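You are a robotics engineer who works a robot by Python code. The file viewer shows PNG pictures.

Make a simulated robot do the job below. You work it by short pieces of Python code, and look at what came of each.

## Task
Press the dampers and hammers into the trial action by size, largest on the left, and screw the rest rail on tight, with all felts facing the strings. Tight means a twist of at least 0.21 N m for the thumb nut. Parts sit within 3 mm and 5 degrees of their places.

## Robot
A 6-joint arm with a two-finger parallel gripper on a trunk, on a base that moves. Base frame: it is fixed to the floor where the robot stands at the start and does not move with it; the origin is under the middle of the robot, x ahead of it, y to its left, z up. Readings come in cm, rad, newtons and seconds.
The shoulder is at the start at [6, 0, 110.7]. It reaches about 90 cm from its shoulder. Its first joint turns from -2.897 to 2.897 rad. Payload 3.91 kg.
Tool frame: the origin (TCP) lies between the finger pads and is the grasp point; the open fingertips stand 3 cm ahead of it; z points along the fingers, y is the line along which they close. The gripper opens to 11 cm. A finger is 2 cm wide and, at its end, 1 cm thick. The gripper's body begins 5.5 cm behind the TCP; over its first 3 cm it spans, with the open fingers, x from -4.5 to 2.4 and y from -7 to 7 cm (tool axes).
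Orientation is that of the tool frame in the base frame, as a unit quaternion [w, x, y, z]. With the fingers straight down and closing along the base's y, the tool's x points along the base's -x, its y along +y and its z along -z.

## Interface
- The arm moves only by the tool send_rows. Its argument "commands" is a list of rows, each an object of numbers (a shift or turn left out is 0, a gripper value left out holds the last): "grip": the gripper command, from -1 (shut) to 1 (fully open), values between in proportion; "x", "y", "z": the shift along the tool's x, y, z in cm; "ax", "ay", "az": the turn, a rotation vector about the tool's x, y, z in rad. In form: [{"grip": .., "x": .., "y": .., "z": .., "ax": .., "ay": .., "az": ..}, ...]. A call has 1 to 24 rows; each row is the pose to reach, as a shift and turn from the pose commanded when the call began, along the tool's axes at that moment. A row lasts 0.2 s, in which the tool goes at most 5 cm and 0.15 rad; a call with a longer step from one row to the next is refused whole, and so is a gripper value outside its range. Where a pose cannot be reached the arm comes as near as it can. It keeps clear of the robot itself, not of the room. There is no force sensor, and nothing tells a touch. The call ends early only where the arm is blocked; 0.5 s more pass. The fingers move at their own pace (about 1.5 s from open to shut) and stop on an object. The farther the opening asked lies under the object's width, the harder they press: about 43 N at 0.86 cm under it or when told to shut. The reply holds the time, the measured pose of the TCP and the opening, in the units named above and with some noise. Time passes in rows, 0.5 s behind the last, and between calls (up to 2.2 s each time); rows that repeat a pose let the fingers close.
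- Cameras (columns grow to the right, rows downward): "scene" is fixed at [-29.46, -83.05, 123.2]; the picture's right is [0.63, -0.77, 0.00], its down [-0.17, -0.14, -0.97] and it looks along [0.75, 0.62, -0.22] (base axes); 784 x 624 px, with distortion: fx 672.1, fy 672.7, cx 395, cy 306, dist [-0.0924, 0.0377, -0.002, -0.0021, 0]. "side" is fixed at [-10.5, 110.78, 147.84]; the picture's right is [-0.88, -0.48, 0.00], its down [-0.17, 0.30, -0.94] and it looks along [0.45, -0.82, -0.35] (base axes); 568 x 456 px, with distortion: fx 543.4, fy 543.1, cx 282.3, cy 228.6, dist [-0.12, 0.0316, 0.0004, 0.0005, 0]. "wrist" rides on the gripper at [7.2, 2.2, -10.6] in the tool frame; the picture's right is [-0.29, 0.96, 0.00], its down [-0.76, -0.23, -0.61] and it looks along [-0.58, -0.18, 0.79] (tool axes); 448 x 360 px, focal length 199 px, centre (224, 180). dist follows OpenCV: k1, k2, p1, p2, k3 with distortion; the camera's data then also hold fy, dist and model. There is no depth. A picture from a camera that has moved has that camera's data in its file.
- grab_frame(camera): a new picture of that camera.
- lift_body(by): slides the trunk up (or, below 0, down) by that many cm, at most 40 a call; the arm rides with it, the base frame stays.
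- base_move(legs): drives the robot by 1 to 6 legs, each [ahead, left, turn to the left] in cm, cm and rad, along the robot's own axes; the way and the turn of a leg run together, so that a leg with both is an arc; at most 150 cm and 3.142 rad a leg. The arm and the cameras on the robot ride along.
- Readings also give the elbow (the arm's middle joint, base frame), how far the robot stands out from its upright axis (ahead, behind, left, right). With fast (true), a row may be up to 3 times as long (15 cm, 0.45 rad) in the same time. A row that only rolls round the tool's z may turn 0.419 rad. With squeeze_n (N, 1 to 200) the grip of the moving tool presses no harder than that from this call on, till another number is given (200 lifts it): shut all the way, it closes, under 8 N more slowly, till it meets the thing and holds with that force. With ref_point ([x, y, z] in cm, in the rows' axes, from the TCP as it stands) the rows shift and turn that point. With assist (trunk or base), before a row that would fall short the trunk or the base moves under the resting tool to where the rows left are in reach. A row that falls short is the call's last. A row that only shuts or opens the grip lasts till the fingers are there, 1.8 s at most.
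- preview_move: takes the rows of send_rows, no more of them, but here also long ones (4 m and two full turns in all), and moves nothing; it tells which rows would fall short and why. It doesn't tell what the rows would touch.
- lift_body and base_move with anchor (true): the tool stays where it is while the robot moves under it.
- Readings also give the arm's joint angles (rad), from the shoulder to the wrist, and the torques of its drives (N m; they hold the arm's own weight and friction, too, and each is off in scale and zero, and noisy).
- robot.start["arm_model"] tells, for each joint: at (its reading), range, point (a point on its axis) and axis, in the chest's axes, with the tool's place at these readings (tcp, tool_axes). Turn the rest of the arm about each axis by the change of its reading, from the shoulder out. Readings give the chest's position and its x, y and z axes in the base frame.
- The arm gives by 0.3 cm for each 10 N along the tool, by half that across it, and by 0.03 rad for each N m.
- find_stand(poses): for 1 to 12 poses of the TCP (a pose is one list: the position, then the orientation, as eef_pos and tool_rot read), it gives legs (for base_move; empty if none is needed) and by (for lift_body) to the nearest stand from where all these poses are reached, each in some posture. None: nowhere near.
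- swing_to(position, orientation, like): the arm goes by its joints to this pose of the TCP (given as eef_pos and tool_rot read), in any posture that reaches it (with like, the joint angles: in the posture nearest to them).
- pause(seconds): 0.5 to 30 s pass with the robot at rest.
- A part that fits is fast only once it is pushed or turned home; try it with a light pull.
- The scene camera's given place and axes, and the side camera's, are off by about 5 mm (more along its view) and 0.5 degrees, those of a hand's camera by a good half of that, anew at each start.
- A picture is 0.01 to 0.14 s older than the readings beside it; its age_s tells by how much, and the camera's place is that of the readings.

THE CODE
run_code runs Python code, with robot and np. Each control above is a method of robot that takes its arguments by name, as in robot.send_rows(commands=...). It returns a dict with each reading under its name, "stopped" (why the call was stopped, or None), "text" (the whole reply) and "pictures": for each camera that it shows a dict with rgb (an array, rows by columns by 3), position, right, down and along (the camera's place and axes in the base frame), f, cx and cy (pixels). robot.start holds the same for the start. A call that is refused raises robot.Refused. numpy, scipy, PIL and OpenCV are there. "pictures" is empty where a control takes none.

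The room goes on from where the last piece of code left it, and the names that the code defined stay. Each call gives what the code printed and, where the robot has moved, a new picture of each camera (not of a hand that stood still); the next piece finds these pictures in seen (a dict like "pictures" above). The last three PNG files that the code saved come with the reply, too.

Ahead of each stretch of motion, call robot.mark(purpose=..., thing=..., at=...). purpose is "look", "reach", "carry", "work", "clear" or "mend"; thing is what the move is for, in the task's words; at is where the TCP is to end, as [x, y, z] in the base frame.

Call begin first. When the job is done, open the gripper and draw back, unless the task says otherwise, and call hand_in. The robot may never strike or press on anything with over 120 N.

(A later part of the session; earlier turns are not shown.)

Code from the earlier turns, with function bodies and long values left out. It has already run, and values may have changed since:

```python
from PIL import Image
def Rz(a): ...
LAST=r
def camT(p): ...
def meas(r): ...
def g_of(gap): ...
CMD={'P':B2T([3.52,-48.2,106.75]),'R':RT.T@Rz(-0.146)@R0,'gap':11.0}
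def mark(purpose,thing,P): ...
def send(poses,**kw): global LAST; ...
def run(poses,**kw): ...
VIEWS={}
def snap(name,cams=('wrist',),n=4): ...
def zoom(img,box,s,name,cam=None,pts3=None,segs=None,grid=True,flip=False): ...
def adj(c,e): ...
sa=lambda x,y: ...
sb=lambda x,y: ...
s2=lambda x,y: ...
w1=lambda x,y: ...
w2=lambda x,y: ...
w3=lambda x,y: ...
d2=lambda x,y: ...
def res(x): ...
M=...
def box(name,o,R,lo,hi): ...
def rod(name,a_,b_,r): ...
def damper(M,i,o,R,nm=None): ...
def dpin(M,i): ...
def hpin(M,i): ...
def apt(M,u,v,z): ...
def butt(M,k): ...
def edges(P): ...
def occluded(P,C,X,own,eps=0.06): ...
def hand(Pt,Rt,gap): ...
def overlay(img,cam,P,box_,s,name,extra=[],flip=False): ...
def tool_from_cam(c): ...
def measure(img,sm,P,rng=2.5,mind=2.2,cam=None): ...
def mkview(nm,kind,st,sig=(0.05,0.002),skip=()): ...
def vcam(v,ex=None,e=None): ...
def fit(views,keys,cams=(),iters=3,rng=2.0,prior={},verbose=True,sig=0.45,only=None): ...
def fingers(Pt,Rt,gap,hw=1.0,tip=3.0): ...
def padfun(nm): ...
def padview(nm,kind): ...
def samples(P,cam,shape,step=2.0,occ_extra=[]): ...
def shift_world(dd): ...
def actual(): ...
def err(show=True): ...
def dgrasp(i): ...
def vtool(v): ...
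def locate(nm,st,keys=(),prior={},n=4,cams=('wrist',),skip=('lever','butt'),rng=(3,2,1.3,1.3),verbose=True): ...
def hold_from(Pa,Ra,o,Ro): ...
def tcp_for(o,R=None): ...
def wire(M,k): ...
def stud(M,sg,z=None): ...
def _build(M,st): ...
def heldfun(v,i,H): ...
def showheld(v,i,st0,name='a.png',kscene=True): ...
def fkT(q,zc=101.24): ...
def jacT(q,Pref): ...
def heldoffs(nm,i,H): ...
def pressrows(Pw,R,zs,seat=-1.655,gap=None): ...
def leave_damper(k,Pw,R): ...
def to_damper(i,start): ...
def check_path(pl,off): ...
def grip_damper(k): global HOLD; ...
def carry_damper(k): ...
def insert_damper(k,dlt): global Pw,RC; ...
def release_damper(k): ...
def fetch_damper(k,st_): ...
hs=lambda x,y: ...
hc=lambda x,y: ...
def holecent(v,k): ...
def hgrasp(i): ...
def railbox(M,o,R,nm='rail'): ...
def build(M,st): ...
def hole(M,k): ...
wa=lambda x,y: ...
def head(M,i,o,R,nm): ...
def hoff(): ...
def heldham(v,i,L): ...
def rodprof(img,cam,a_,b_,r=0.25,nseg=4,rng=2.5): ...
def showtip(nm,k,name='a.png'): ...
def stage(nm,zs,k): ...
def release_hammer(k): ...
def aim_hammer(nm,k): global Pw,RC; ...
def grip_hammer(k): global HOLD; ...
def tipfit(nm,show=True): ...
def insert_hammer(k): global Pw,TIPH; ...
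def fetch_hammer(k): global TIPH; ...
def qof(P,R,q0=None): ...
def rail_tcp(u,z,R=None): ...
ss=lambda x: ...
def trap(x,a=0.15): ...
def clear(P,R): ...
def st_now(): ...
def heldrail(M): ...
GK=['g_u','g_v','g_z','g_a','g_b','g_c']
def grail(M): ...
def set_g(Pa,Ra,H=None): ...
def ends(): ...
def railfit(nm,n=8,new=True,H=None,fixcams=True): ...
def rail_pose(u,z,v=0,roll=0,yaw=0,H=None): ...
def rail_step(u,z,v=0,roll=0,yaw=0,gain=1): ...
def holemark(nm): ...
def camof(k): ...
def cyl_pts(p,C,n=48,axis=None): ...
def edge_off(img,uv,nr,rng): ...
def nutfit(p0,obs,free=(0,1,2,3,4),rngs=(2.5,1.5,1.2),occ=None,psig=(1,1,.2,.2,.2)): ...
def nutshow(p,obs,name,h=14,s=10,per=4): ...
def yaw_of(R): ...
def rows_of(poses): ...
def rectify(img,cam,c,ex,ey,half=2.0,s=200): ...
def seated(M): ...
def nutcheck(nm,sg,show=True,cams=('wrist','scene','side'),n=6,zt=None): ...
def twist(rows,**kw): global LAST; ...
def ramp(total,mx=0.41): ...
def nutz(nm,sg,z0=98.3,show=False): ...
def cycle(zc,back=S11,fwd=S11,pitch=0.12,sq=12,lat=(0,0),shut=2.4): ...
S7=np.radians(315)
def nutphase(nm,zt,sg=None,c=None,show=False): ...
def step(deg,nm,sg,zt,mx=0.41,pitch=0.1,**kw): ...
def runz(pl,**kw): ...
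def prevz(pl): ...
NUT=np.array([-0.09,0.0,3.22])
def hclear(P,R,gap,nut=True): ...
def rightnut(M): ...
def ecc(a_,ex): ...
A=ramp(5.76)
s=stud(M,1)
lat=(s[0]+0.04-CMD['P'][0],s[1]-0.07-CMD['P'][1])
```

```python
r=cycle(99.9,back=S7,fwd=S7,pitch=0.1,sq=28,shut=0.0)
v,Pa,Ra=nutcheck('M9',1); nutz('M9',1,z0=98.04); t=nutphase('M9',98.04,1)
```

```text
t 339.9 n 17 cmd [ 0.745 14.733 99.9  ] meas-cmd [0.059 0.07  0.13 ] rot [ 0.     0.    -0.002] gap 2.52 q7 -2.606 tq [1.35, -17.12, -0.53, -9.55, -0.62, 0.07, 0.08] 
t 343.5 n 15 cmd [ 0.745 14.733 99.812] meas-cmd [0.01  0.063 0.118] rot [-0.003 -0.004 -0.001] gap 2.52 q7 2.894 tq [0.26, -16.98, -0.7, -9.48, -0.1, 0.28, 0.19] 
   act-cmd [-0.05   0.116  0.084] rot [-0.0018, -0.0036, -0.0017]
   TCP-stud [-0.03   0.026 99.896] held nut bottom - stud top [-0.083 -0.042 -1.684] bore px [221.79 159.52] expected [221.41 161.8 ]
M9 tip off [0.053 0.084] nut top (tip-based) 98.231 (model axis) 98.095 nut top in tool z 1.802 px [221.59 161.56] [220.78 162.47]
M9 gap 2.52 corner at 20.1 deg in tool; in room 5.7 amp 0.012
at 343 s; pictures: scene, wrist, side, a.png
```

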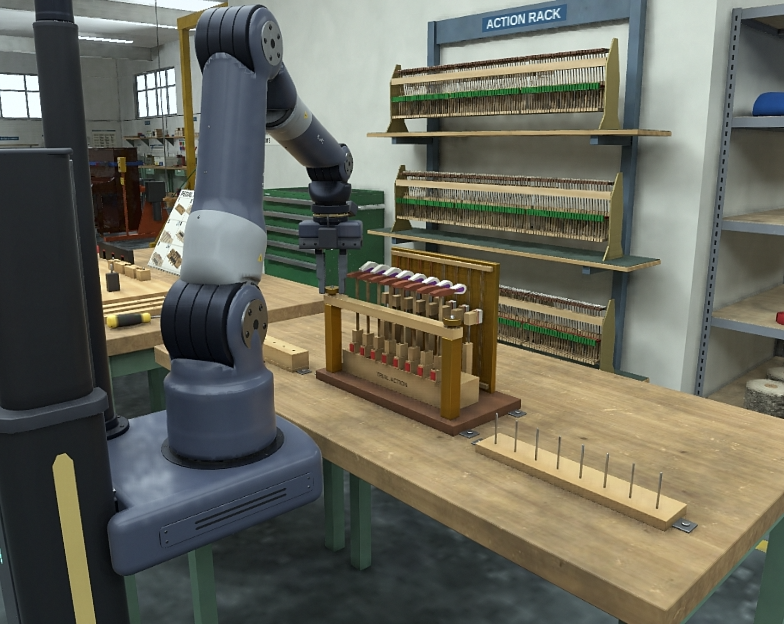

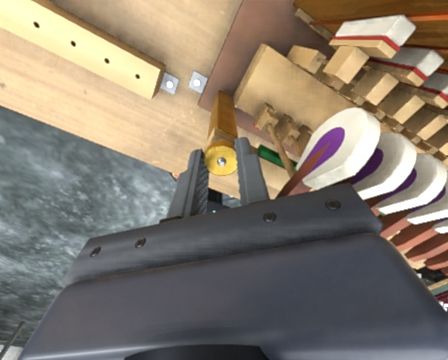

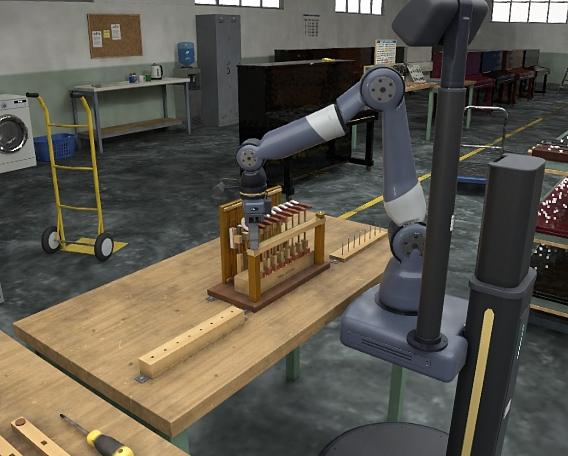

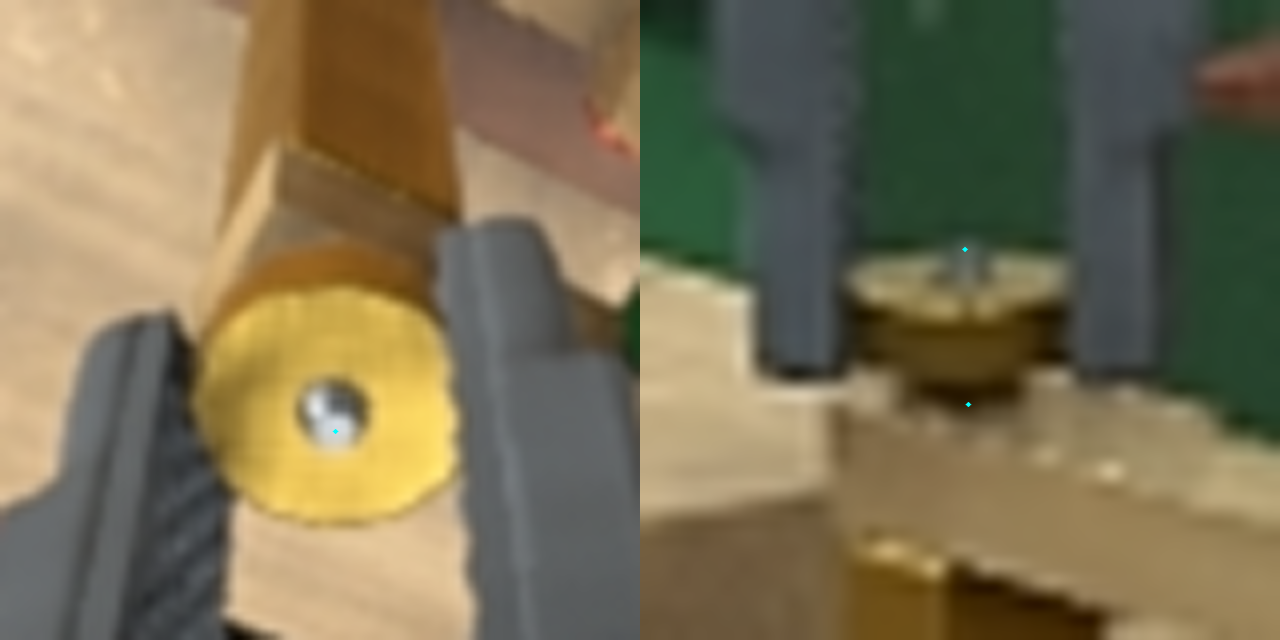

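```python
r=cycle(99.87,back=S7,fwd=np.radians(215),pitch=0.1,sq=28,shut=0.0)
v,Pa,Ra=nutcheck('M10',1); nutz('M10',1,z0=98.0); t=nutphase('M10',98.0,1)
```

```text
t 348.1 n 17 cmd [ 0.745 14.733 99.87 ] meas-cmd [0.045 0.027 0.06 ] rot [-0.     0.002  0.002] gap 2.52 q7 -2.611 tq [0.65, -18.35, -0.73, -10.97, 0.24, 0.25, 0.07] 
t 350.7 n 11 cmd [ 0.745 14.733 99.81 ] meas-cmd [-0.064  0.082  0.12 ] rot [0.002 0.001 0.001] gap 2.52 q7 1.141 tq [1.0, -18.36, -0.64, -12.44, -0.33, -0.47, 0.24] 
   act-cmd [-0.06   0.129  0.11 ] rot [0.0009, 0.0011, 0.0013]
   TCP-stud [-0.04   0.039 99.92 ] held nut bottom - stud top [ 0.03 -0.01 -1.66] bore px [221.57 161.39] expected [221.43 161.8 ]
M10 tip off [-0.219  0.28 ] nut top (tip-based) 98.562 (model axis) 97.996 nut top in tool z 1.925 px [221.58 161.47] [221.09 160.01]
M10 gap 2.52 corner at 19.3 deg in tool; in room 24.7 amp 0.012
at 351 s; pictures: scene, wrist, side, a.png
```

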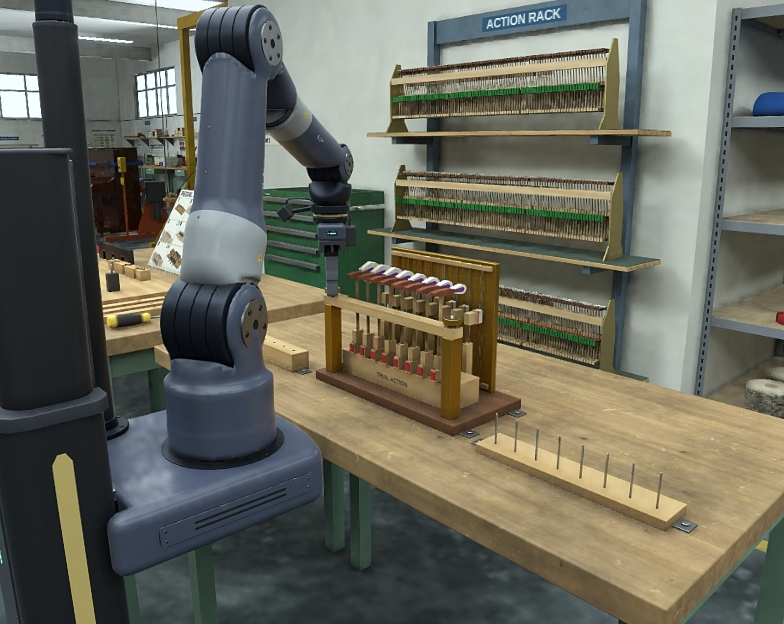

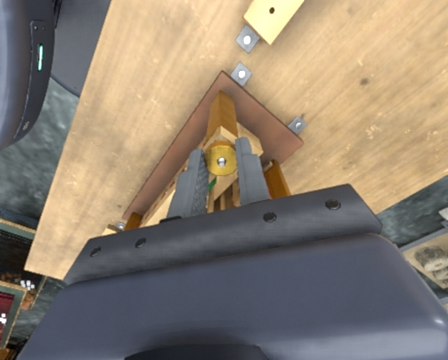

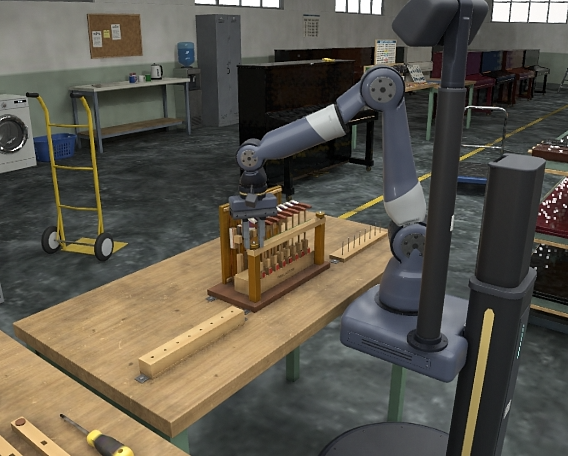

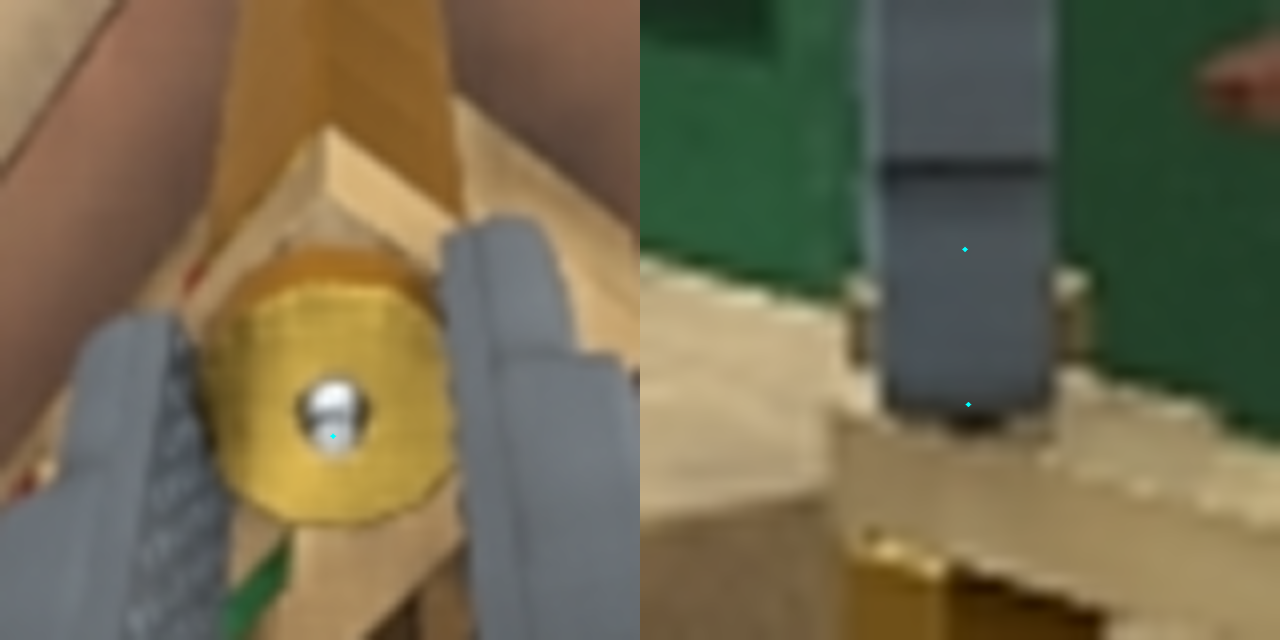

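```python
t=step(100,'M11',1,97.96,mx=0.35)
```

```text
t 352.2 n 6 cmd [ 0.745 14.733 99.783] meas-cmd [ 0.061 -0.011  0.138] rot [0.    0.    0.005] gap 2.52 q7 2.882 tq [1.62, -16.89, -0.56, -10.46, -0.29, 0.06, 0.47] 
   act-cmd [-0.035  0.125  0.042] rot [-0.0006, -0.0005, 0.0068]
   TCP-stud [-0.015  0.035 99.825] held nut bottom - stud top [-0.077 -0.031 -1.755] bore px [221.75 159.8 ] expected [221.4  161.79]
M11 tip off [0.062 0.092] nut top (tip-based) 98.134 (model axis) 97.979 nut top in tool z 1.845 px [221.56 161.39] [220.78 162.99]
M11 gap 2.52 corner at 8.9 deg in tool; in room 24.0 amp 0.013
at 352 s; pictures: scene, wrist, side, a.png
```

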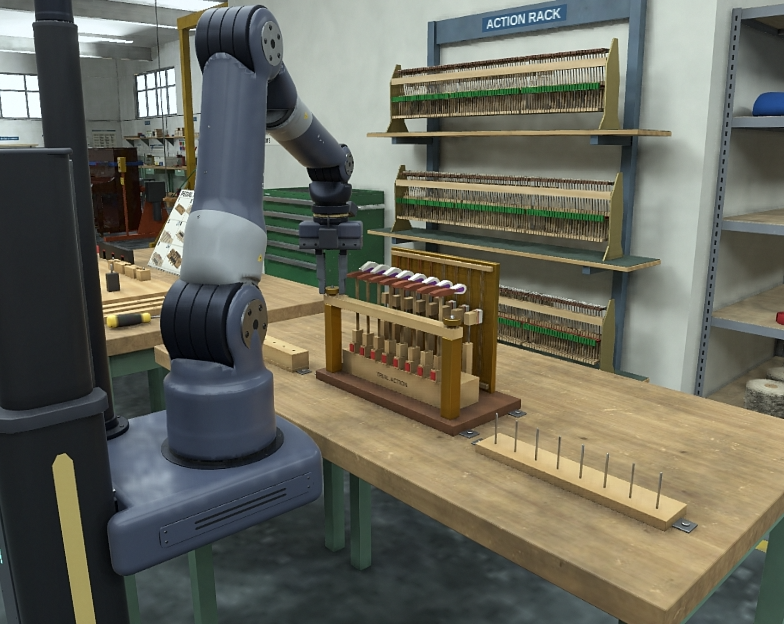

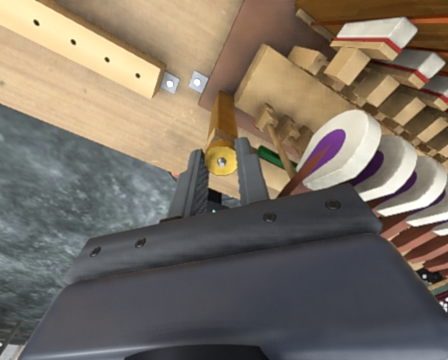

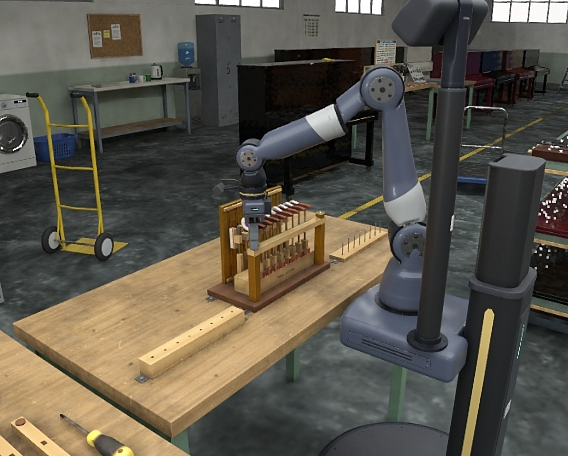

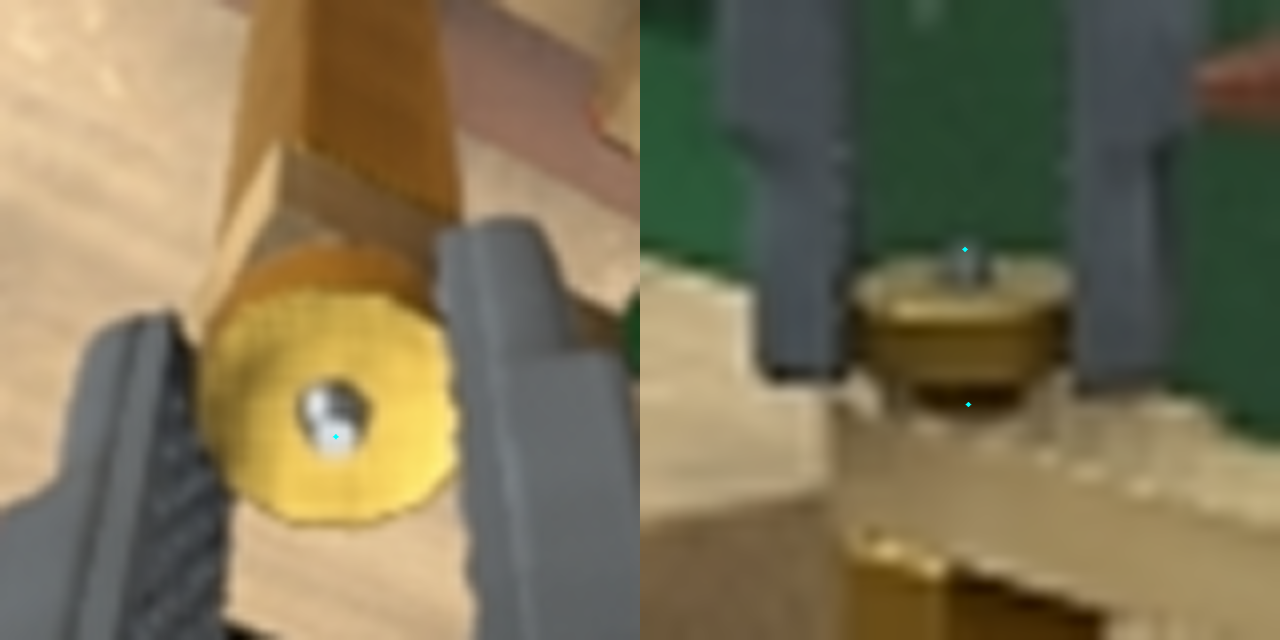

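```python
r=cycle(99.8,back=np.radians(45),fwd=0,sq=28,shut=0.0)
t=step(38,'M12',1,97.95,mx=0.16)
```

```text
t 354.5 n 5 cmd [ 0.745 14.733 99.8  ] meas-cmd [0.109 0.006 0.15 ] rot [-0.004 -0.002  0.001] gap 2.52 q7 2.105 tq [1.35, -17.91, -0.56, -11.29, -0.21, -0.82, 0.06] 
t 356.0 n 6 cmd [ 0.745 14.733 99.789] meas-cmd [0.117 0.018 0.151] rot [-0.005  0.004  0.011] gap 2.56 q7 2.756 tq [1.01, -17.07, -0.62, -11.19, -0.04, -0.62, 0.59] 
   act-cmd [-0.062  0.08   0.138] rot [-0.0057, 0.0038, 0.0142]
   TCP-stud [-0.042 -0.01  99.928] held nut bottom - stud top [-0.109 -0.099 -1.652] bore px [219.4  157.81] expected [221.41 161.78]
M12 tip off [0.033 0.061] nut top (tip-based) 98.076 (model axis) 97.977 nut top in tool z 1.95 px [221.79 160.05] [220.77 162.05]
M12 gap 2.56 corner at 19.9 deg in tool; in room 27.6 amp 0.016
at 356 s; pictures: scene, wrist, side, a.png
```

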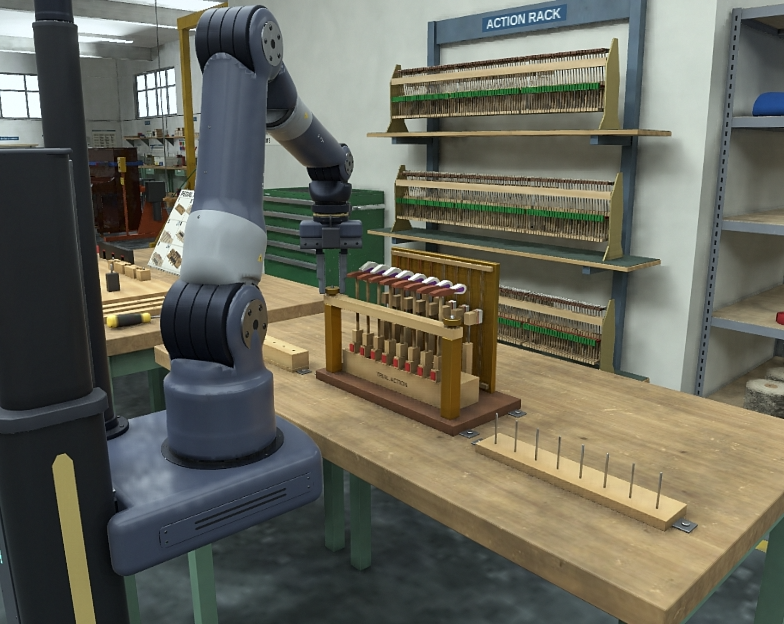

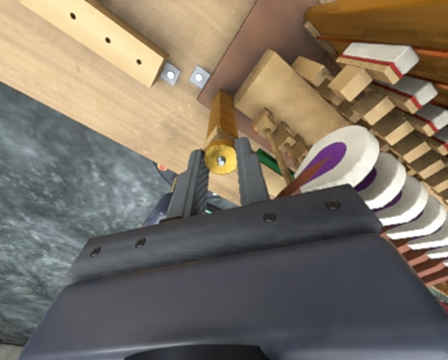

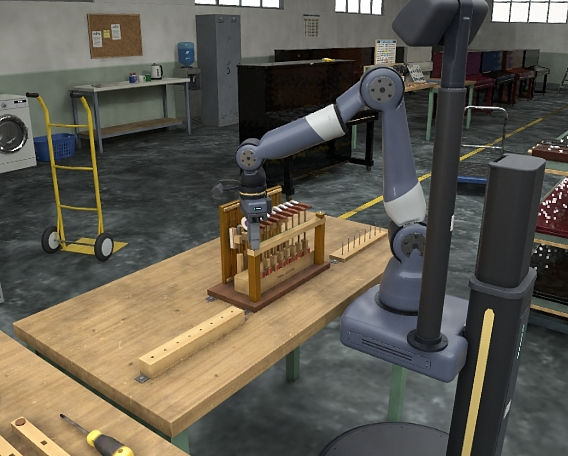

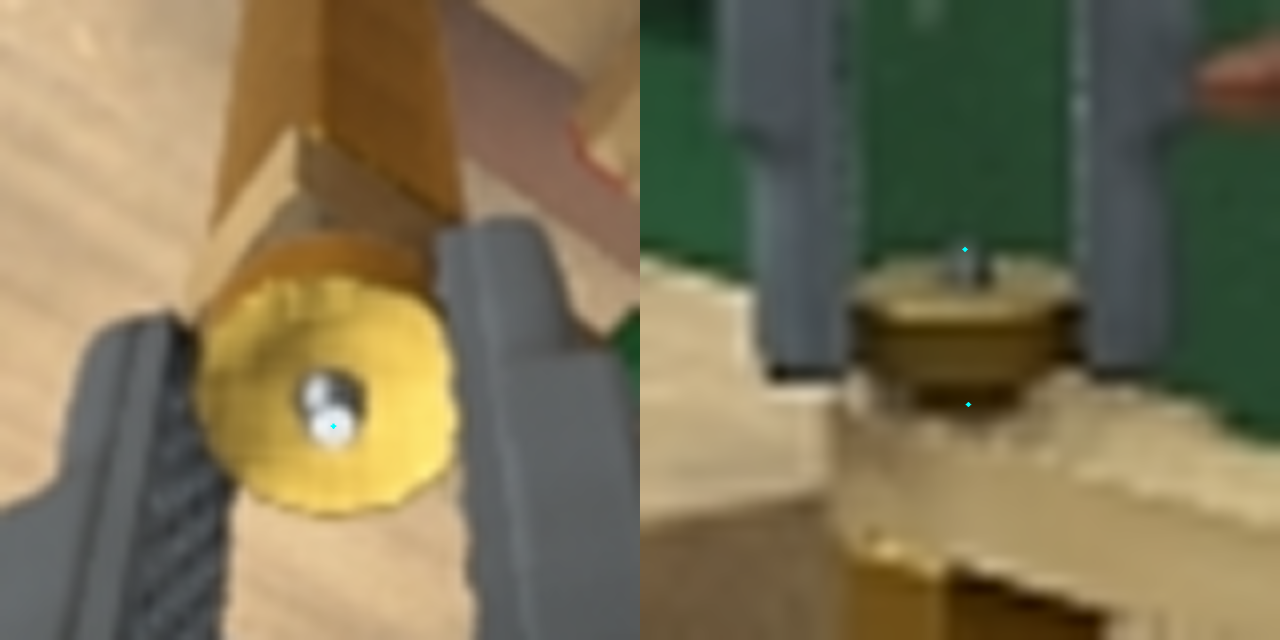

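```python
Pe=np.array([-7.,19.,116.])
mark('clear','thumb nut',Pe)
P0=CMD['P'].copy()
pl=planz([P0*[1,1,0]+[0,0,110],Pe],0.7,gap=11.0,v=3.0,w=0.13,blend=3.5,rot=(0.25,1),gspan=(0.5,1))
for P_,a_,g_ in pl: print(P_.round(1),round(a_,2),g_,hclear(P_,Rz(a_)@CMD['R'],3.5 if g_ is None else g_))
r=runz([(P0,0.0,3.5)]+pl,squeeze_n=200)
d=snap('F',('wrist','scene','side'),10)
print(LAST['finger_gap'],LAST['joint angles'])
```

```text
[  0.7  14.7 100.6] 0.0 None [6.0, 0.7, 1.0, 22.5]
[  0.7  14.7 102.8] 0.0 None [6.9, 0.7, 3.2, 23.3]
[  0.7  14.7 105.5] 0.02 None [8.6, 1.2, 5.9, 24.7]
[  0.6  14.8 108.2] 0.12 None [9.6, 2.8, 8.6, 26.4]
[ -0.3  15.3 110.3] 0.24 11.0 [7.4, 4.5, 10.9, 27.1]
[ -1.6  16.  111.8] 0.36 11.0 [9.3, 6.3, 12.2, 28.8]
[ -3.1  16.8 113. ] 0.48 11.0 [11.4, 8.0, 13.3, 30.7]
[ -4.8  17.8 114.3] 0.6 11.0 [13.6, 10.0, 14.7, 32.7]
[ -6.4  18.7 115.5] 0.68 11.0 [15.8, 11.8, 15.9, 34.5]
[ -7.  19. 116.] 0.7 11.0 [16.7, 12.5, 16.4, 35.1]
t 358.9 n 11 cmd [ -7.  19. 116.] meas-cmd [ 0.075 -0.003  0.08 ] rot [-0.002  0.001 -0.003] gap 10.96 q7 2.283 tq [0.12, -13.98, -0.77, -11.02, -0.12, 0.04, 0.16] 
10.96 [-0.738, 0.127, 0.0, 1.388, 0.0, 1.625, 2.283]
at 359 s; pictures: scene, wrist, side
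```

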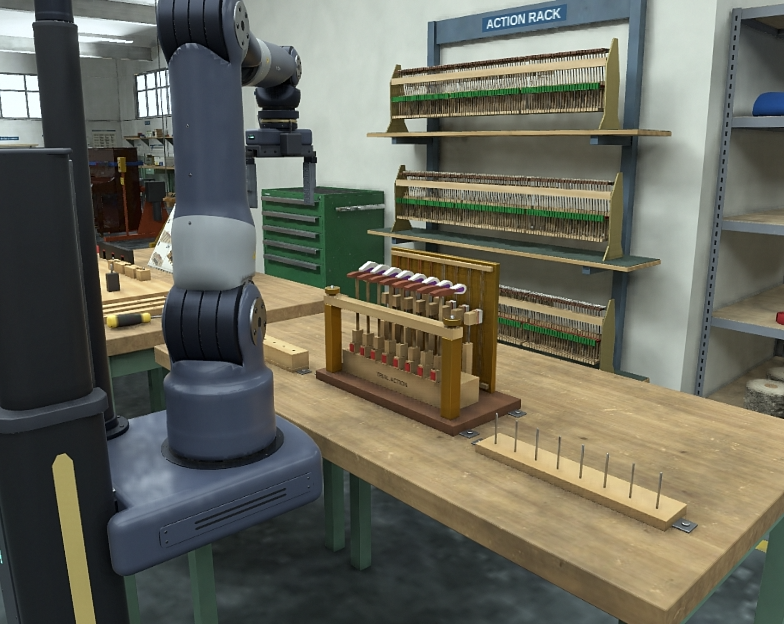

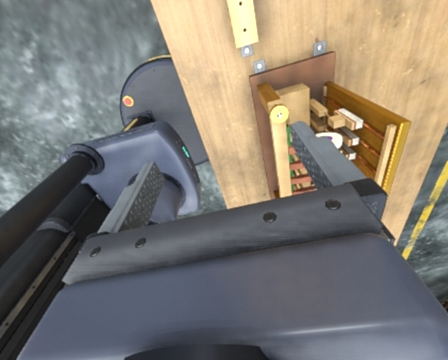

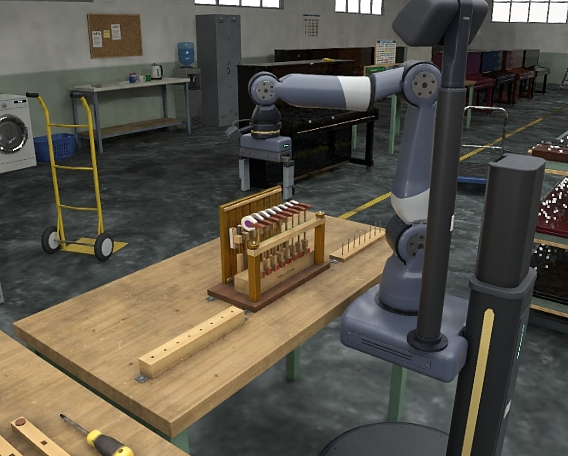

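```python
zoom(VIEWS['F']['scene'],(305,240,505,400),5,'a.png')
zoom(VIEWS['F']['side'],(210,180,340,290),7,'b.png')
# compare with the pictures taken before the rail went on
a=VIEWS['F']['scene'].astype(np.float32); b=VIEWS['R3b']['scene'].astype(np.float32)
Image.fromarray(np.vstack([zoom(VIEWS['R3b']['scene'],(340,252,495,330),6,None),zoom(VIEWS['F']['scene'],(340,252,495,330),6,None)])).save('c.png')
st={**st_now(),'extra':[heldrail]}
M.update(g_u=M['a_u'],g_v=M['a_v'],g_z=95.0,g_a=0,g_b=0,g_c=0)
Msave=dict(M)
vsF=[mkview('F',c,st,sig=(0.1,0.003),skip=('lever','butt')) for c in ('wrist','scene','side')]
fit(vsF,GK,iters=3,rng=[2,1.3,1.3],prior={k:(M[k],0.2 if k in GK[:3] else 0.01) for k in GK}); print('rail holes - stud axes',ends()[:,:2].round(2).tolist())
ks=[f'sz{i}' for i in range(8)]+[f'qz{i}' for i in range(8)]
fit(vsF,ks,iters=2,rng=[1.8,1.3],prior={k:(M[k],0.3) for k in ks})
M.update(Msave)
```

```text
g_u=0.631(0.033)  g_v=-0.314(0.038)  g_z=94.993(0.021)  g_a=-0.001(0.002)  g_b=0.000(0.009)  g_c=-0.001(0.003)
F wrist 407 mad 0.208 [-0.0314, 0.1216, 0.0559, 0.0006, 0.0006, -0.0022]
F scene 1474 mad 0.143 
F side 769 mad 0.128 
rail holes - stud axes [[-0.05, -0.03], [-0.1, -0.03]]
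sz0=94.427(0.039)  sz1=94.400(0.072)  sz2=94.379(0.064)  sz3=94.399(0.185)  sz4=94.409(0.102)  sz5=94.295(0.084)  sz6=94.360(0.300)  sz7=94.395(0.039)  qz0=100.820(0.300)  qz1=100.820(0.300)  qz2=100.820(0.300)  qz3=100.820(0.300)  qz4=100.820(0.300)  qz5=100.820(0.300)  qz6=100.820(0.300)  qz7=100.820(0.300)
F wrist 412 mad 0.227 [-0.0288, 0.1287, 0.0584, 0.0004, 0.0006, -0.0023]
F scene 1475 mad 0.142 
F side 770 mad 0.126
at 359 s; pictures: a.png, b.png, c.png
```

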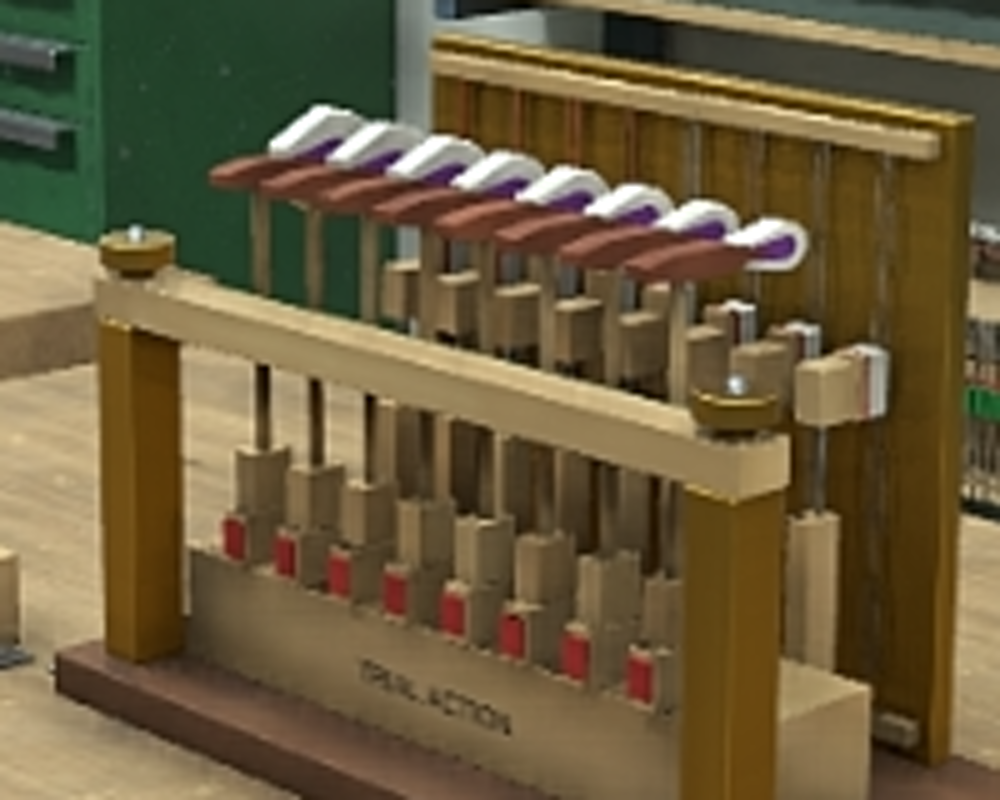

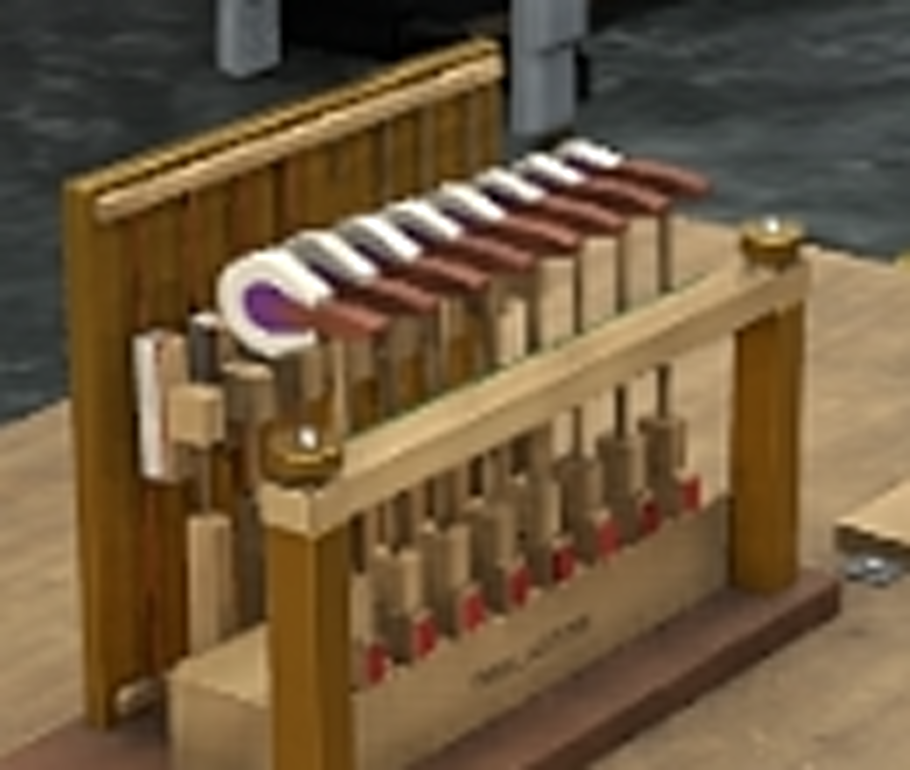

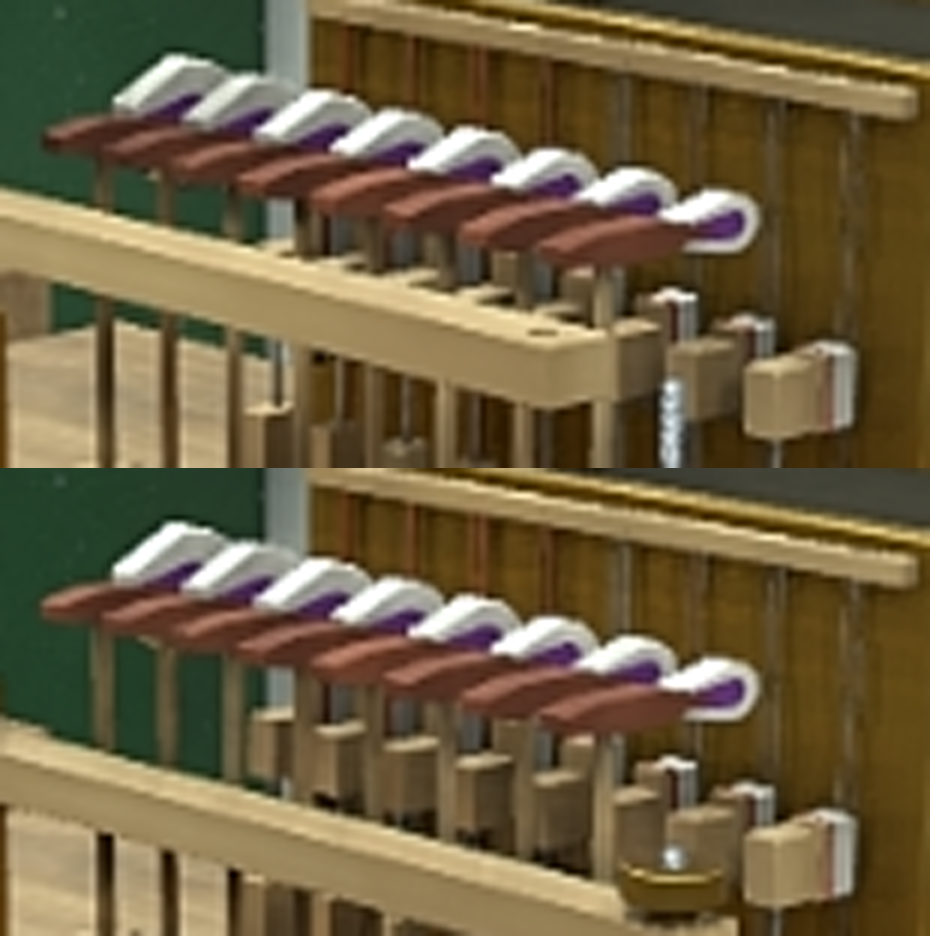

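Request:
hand_in()

```text
Handed in.
```

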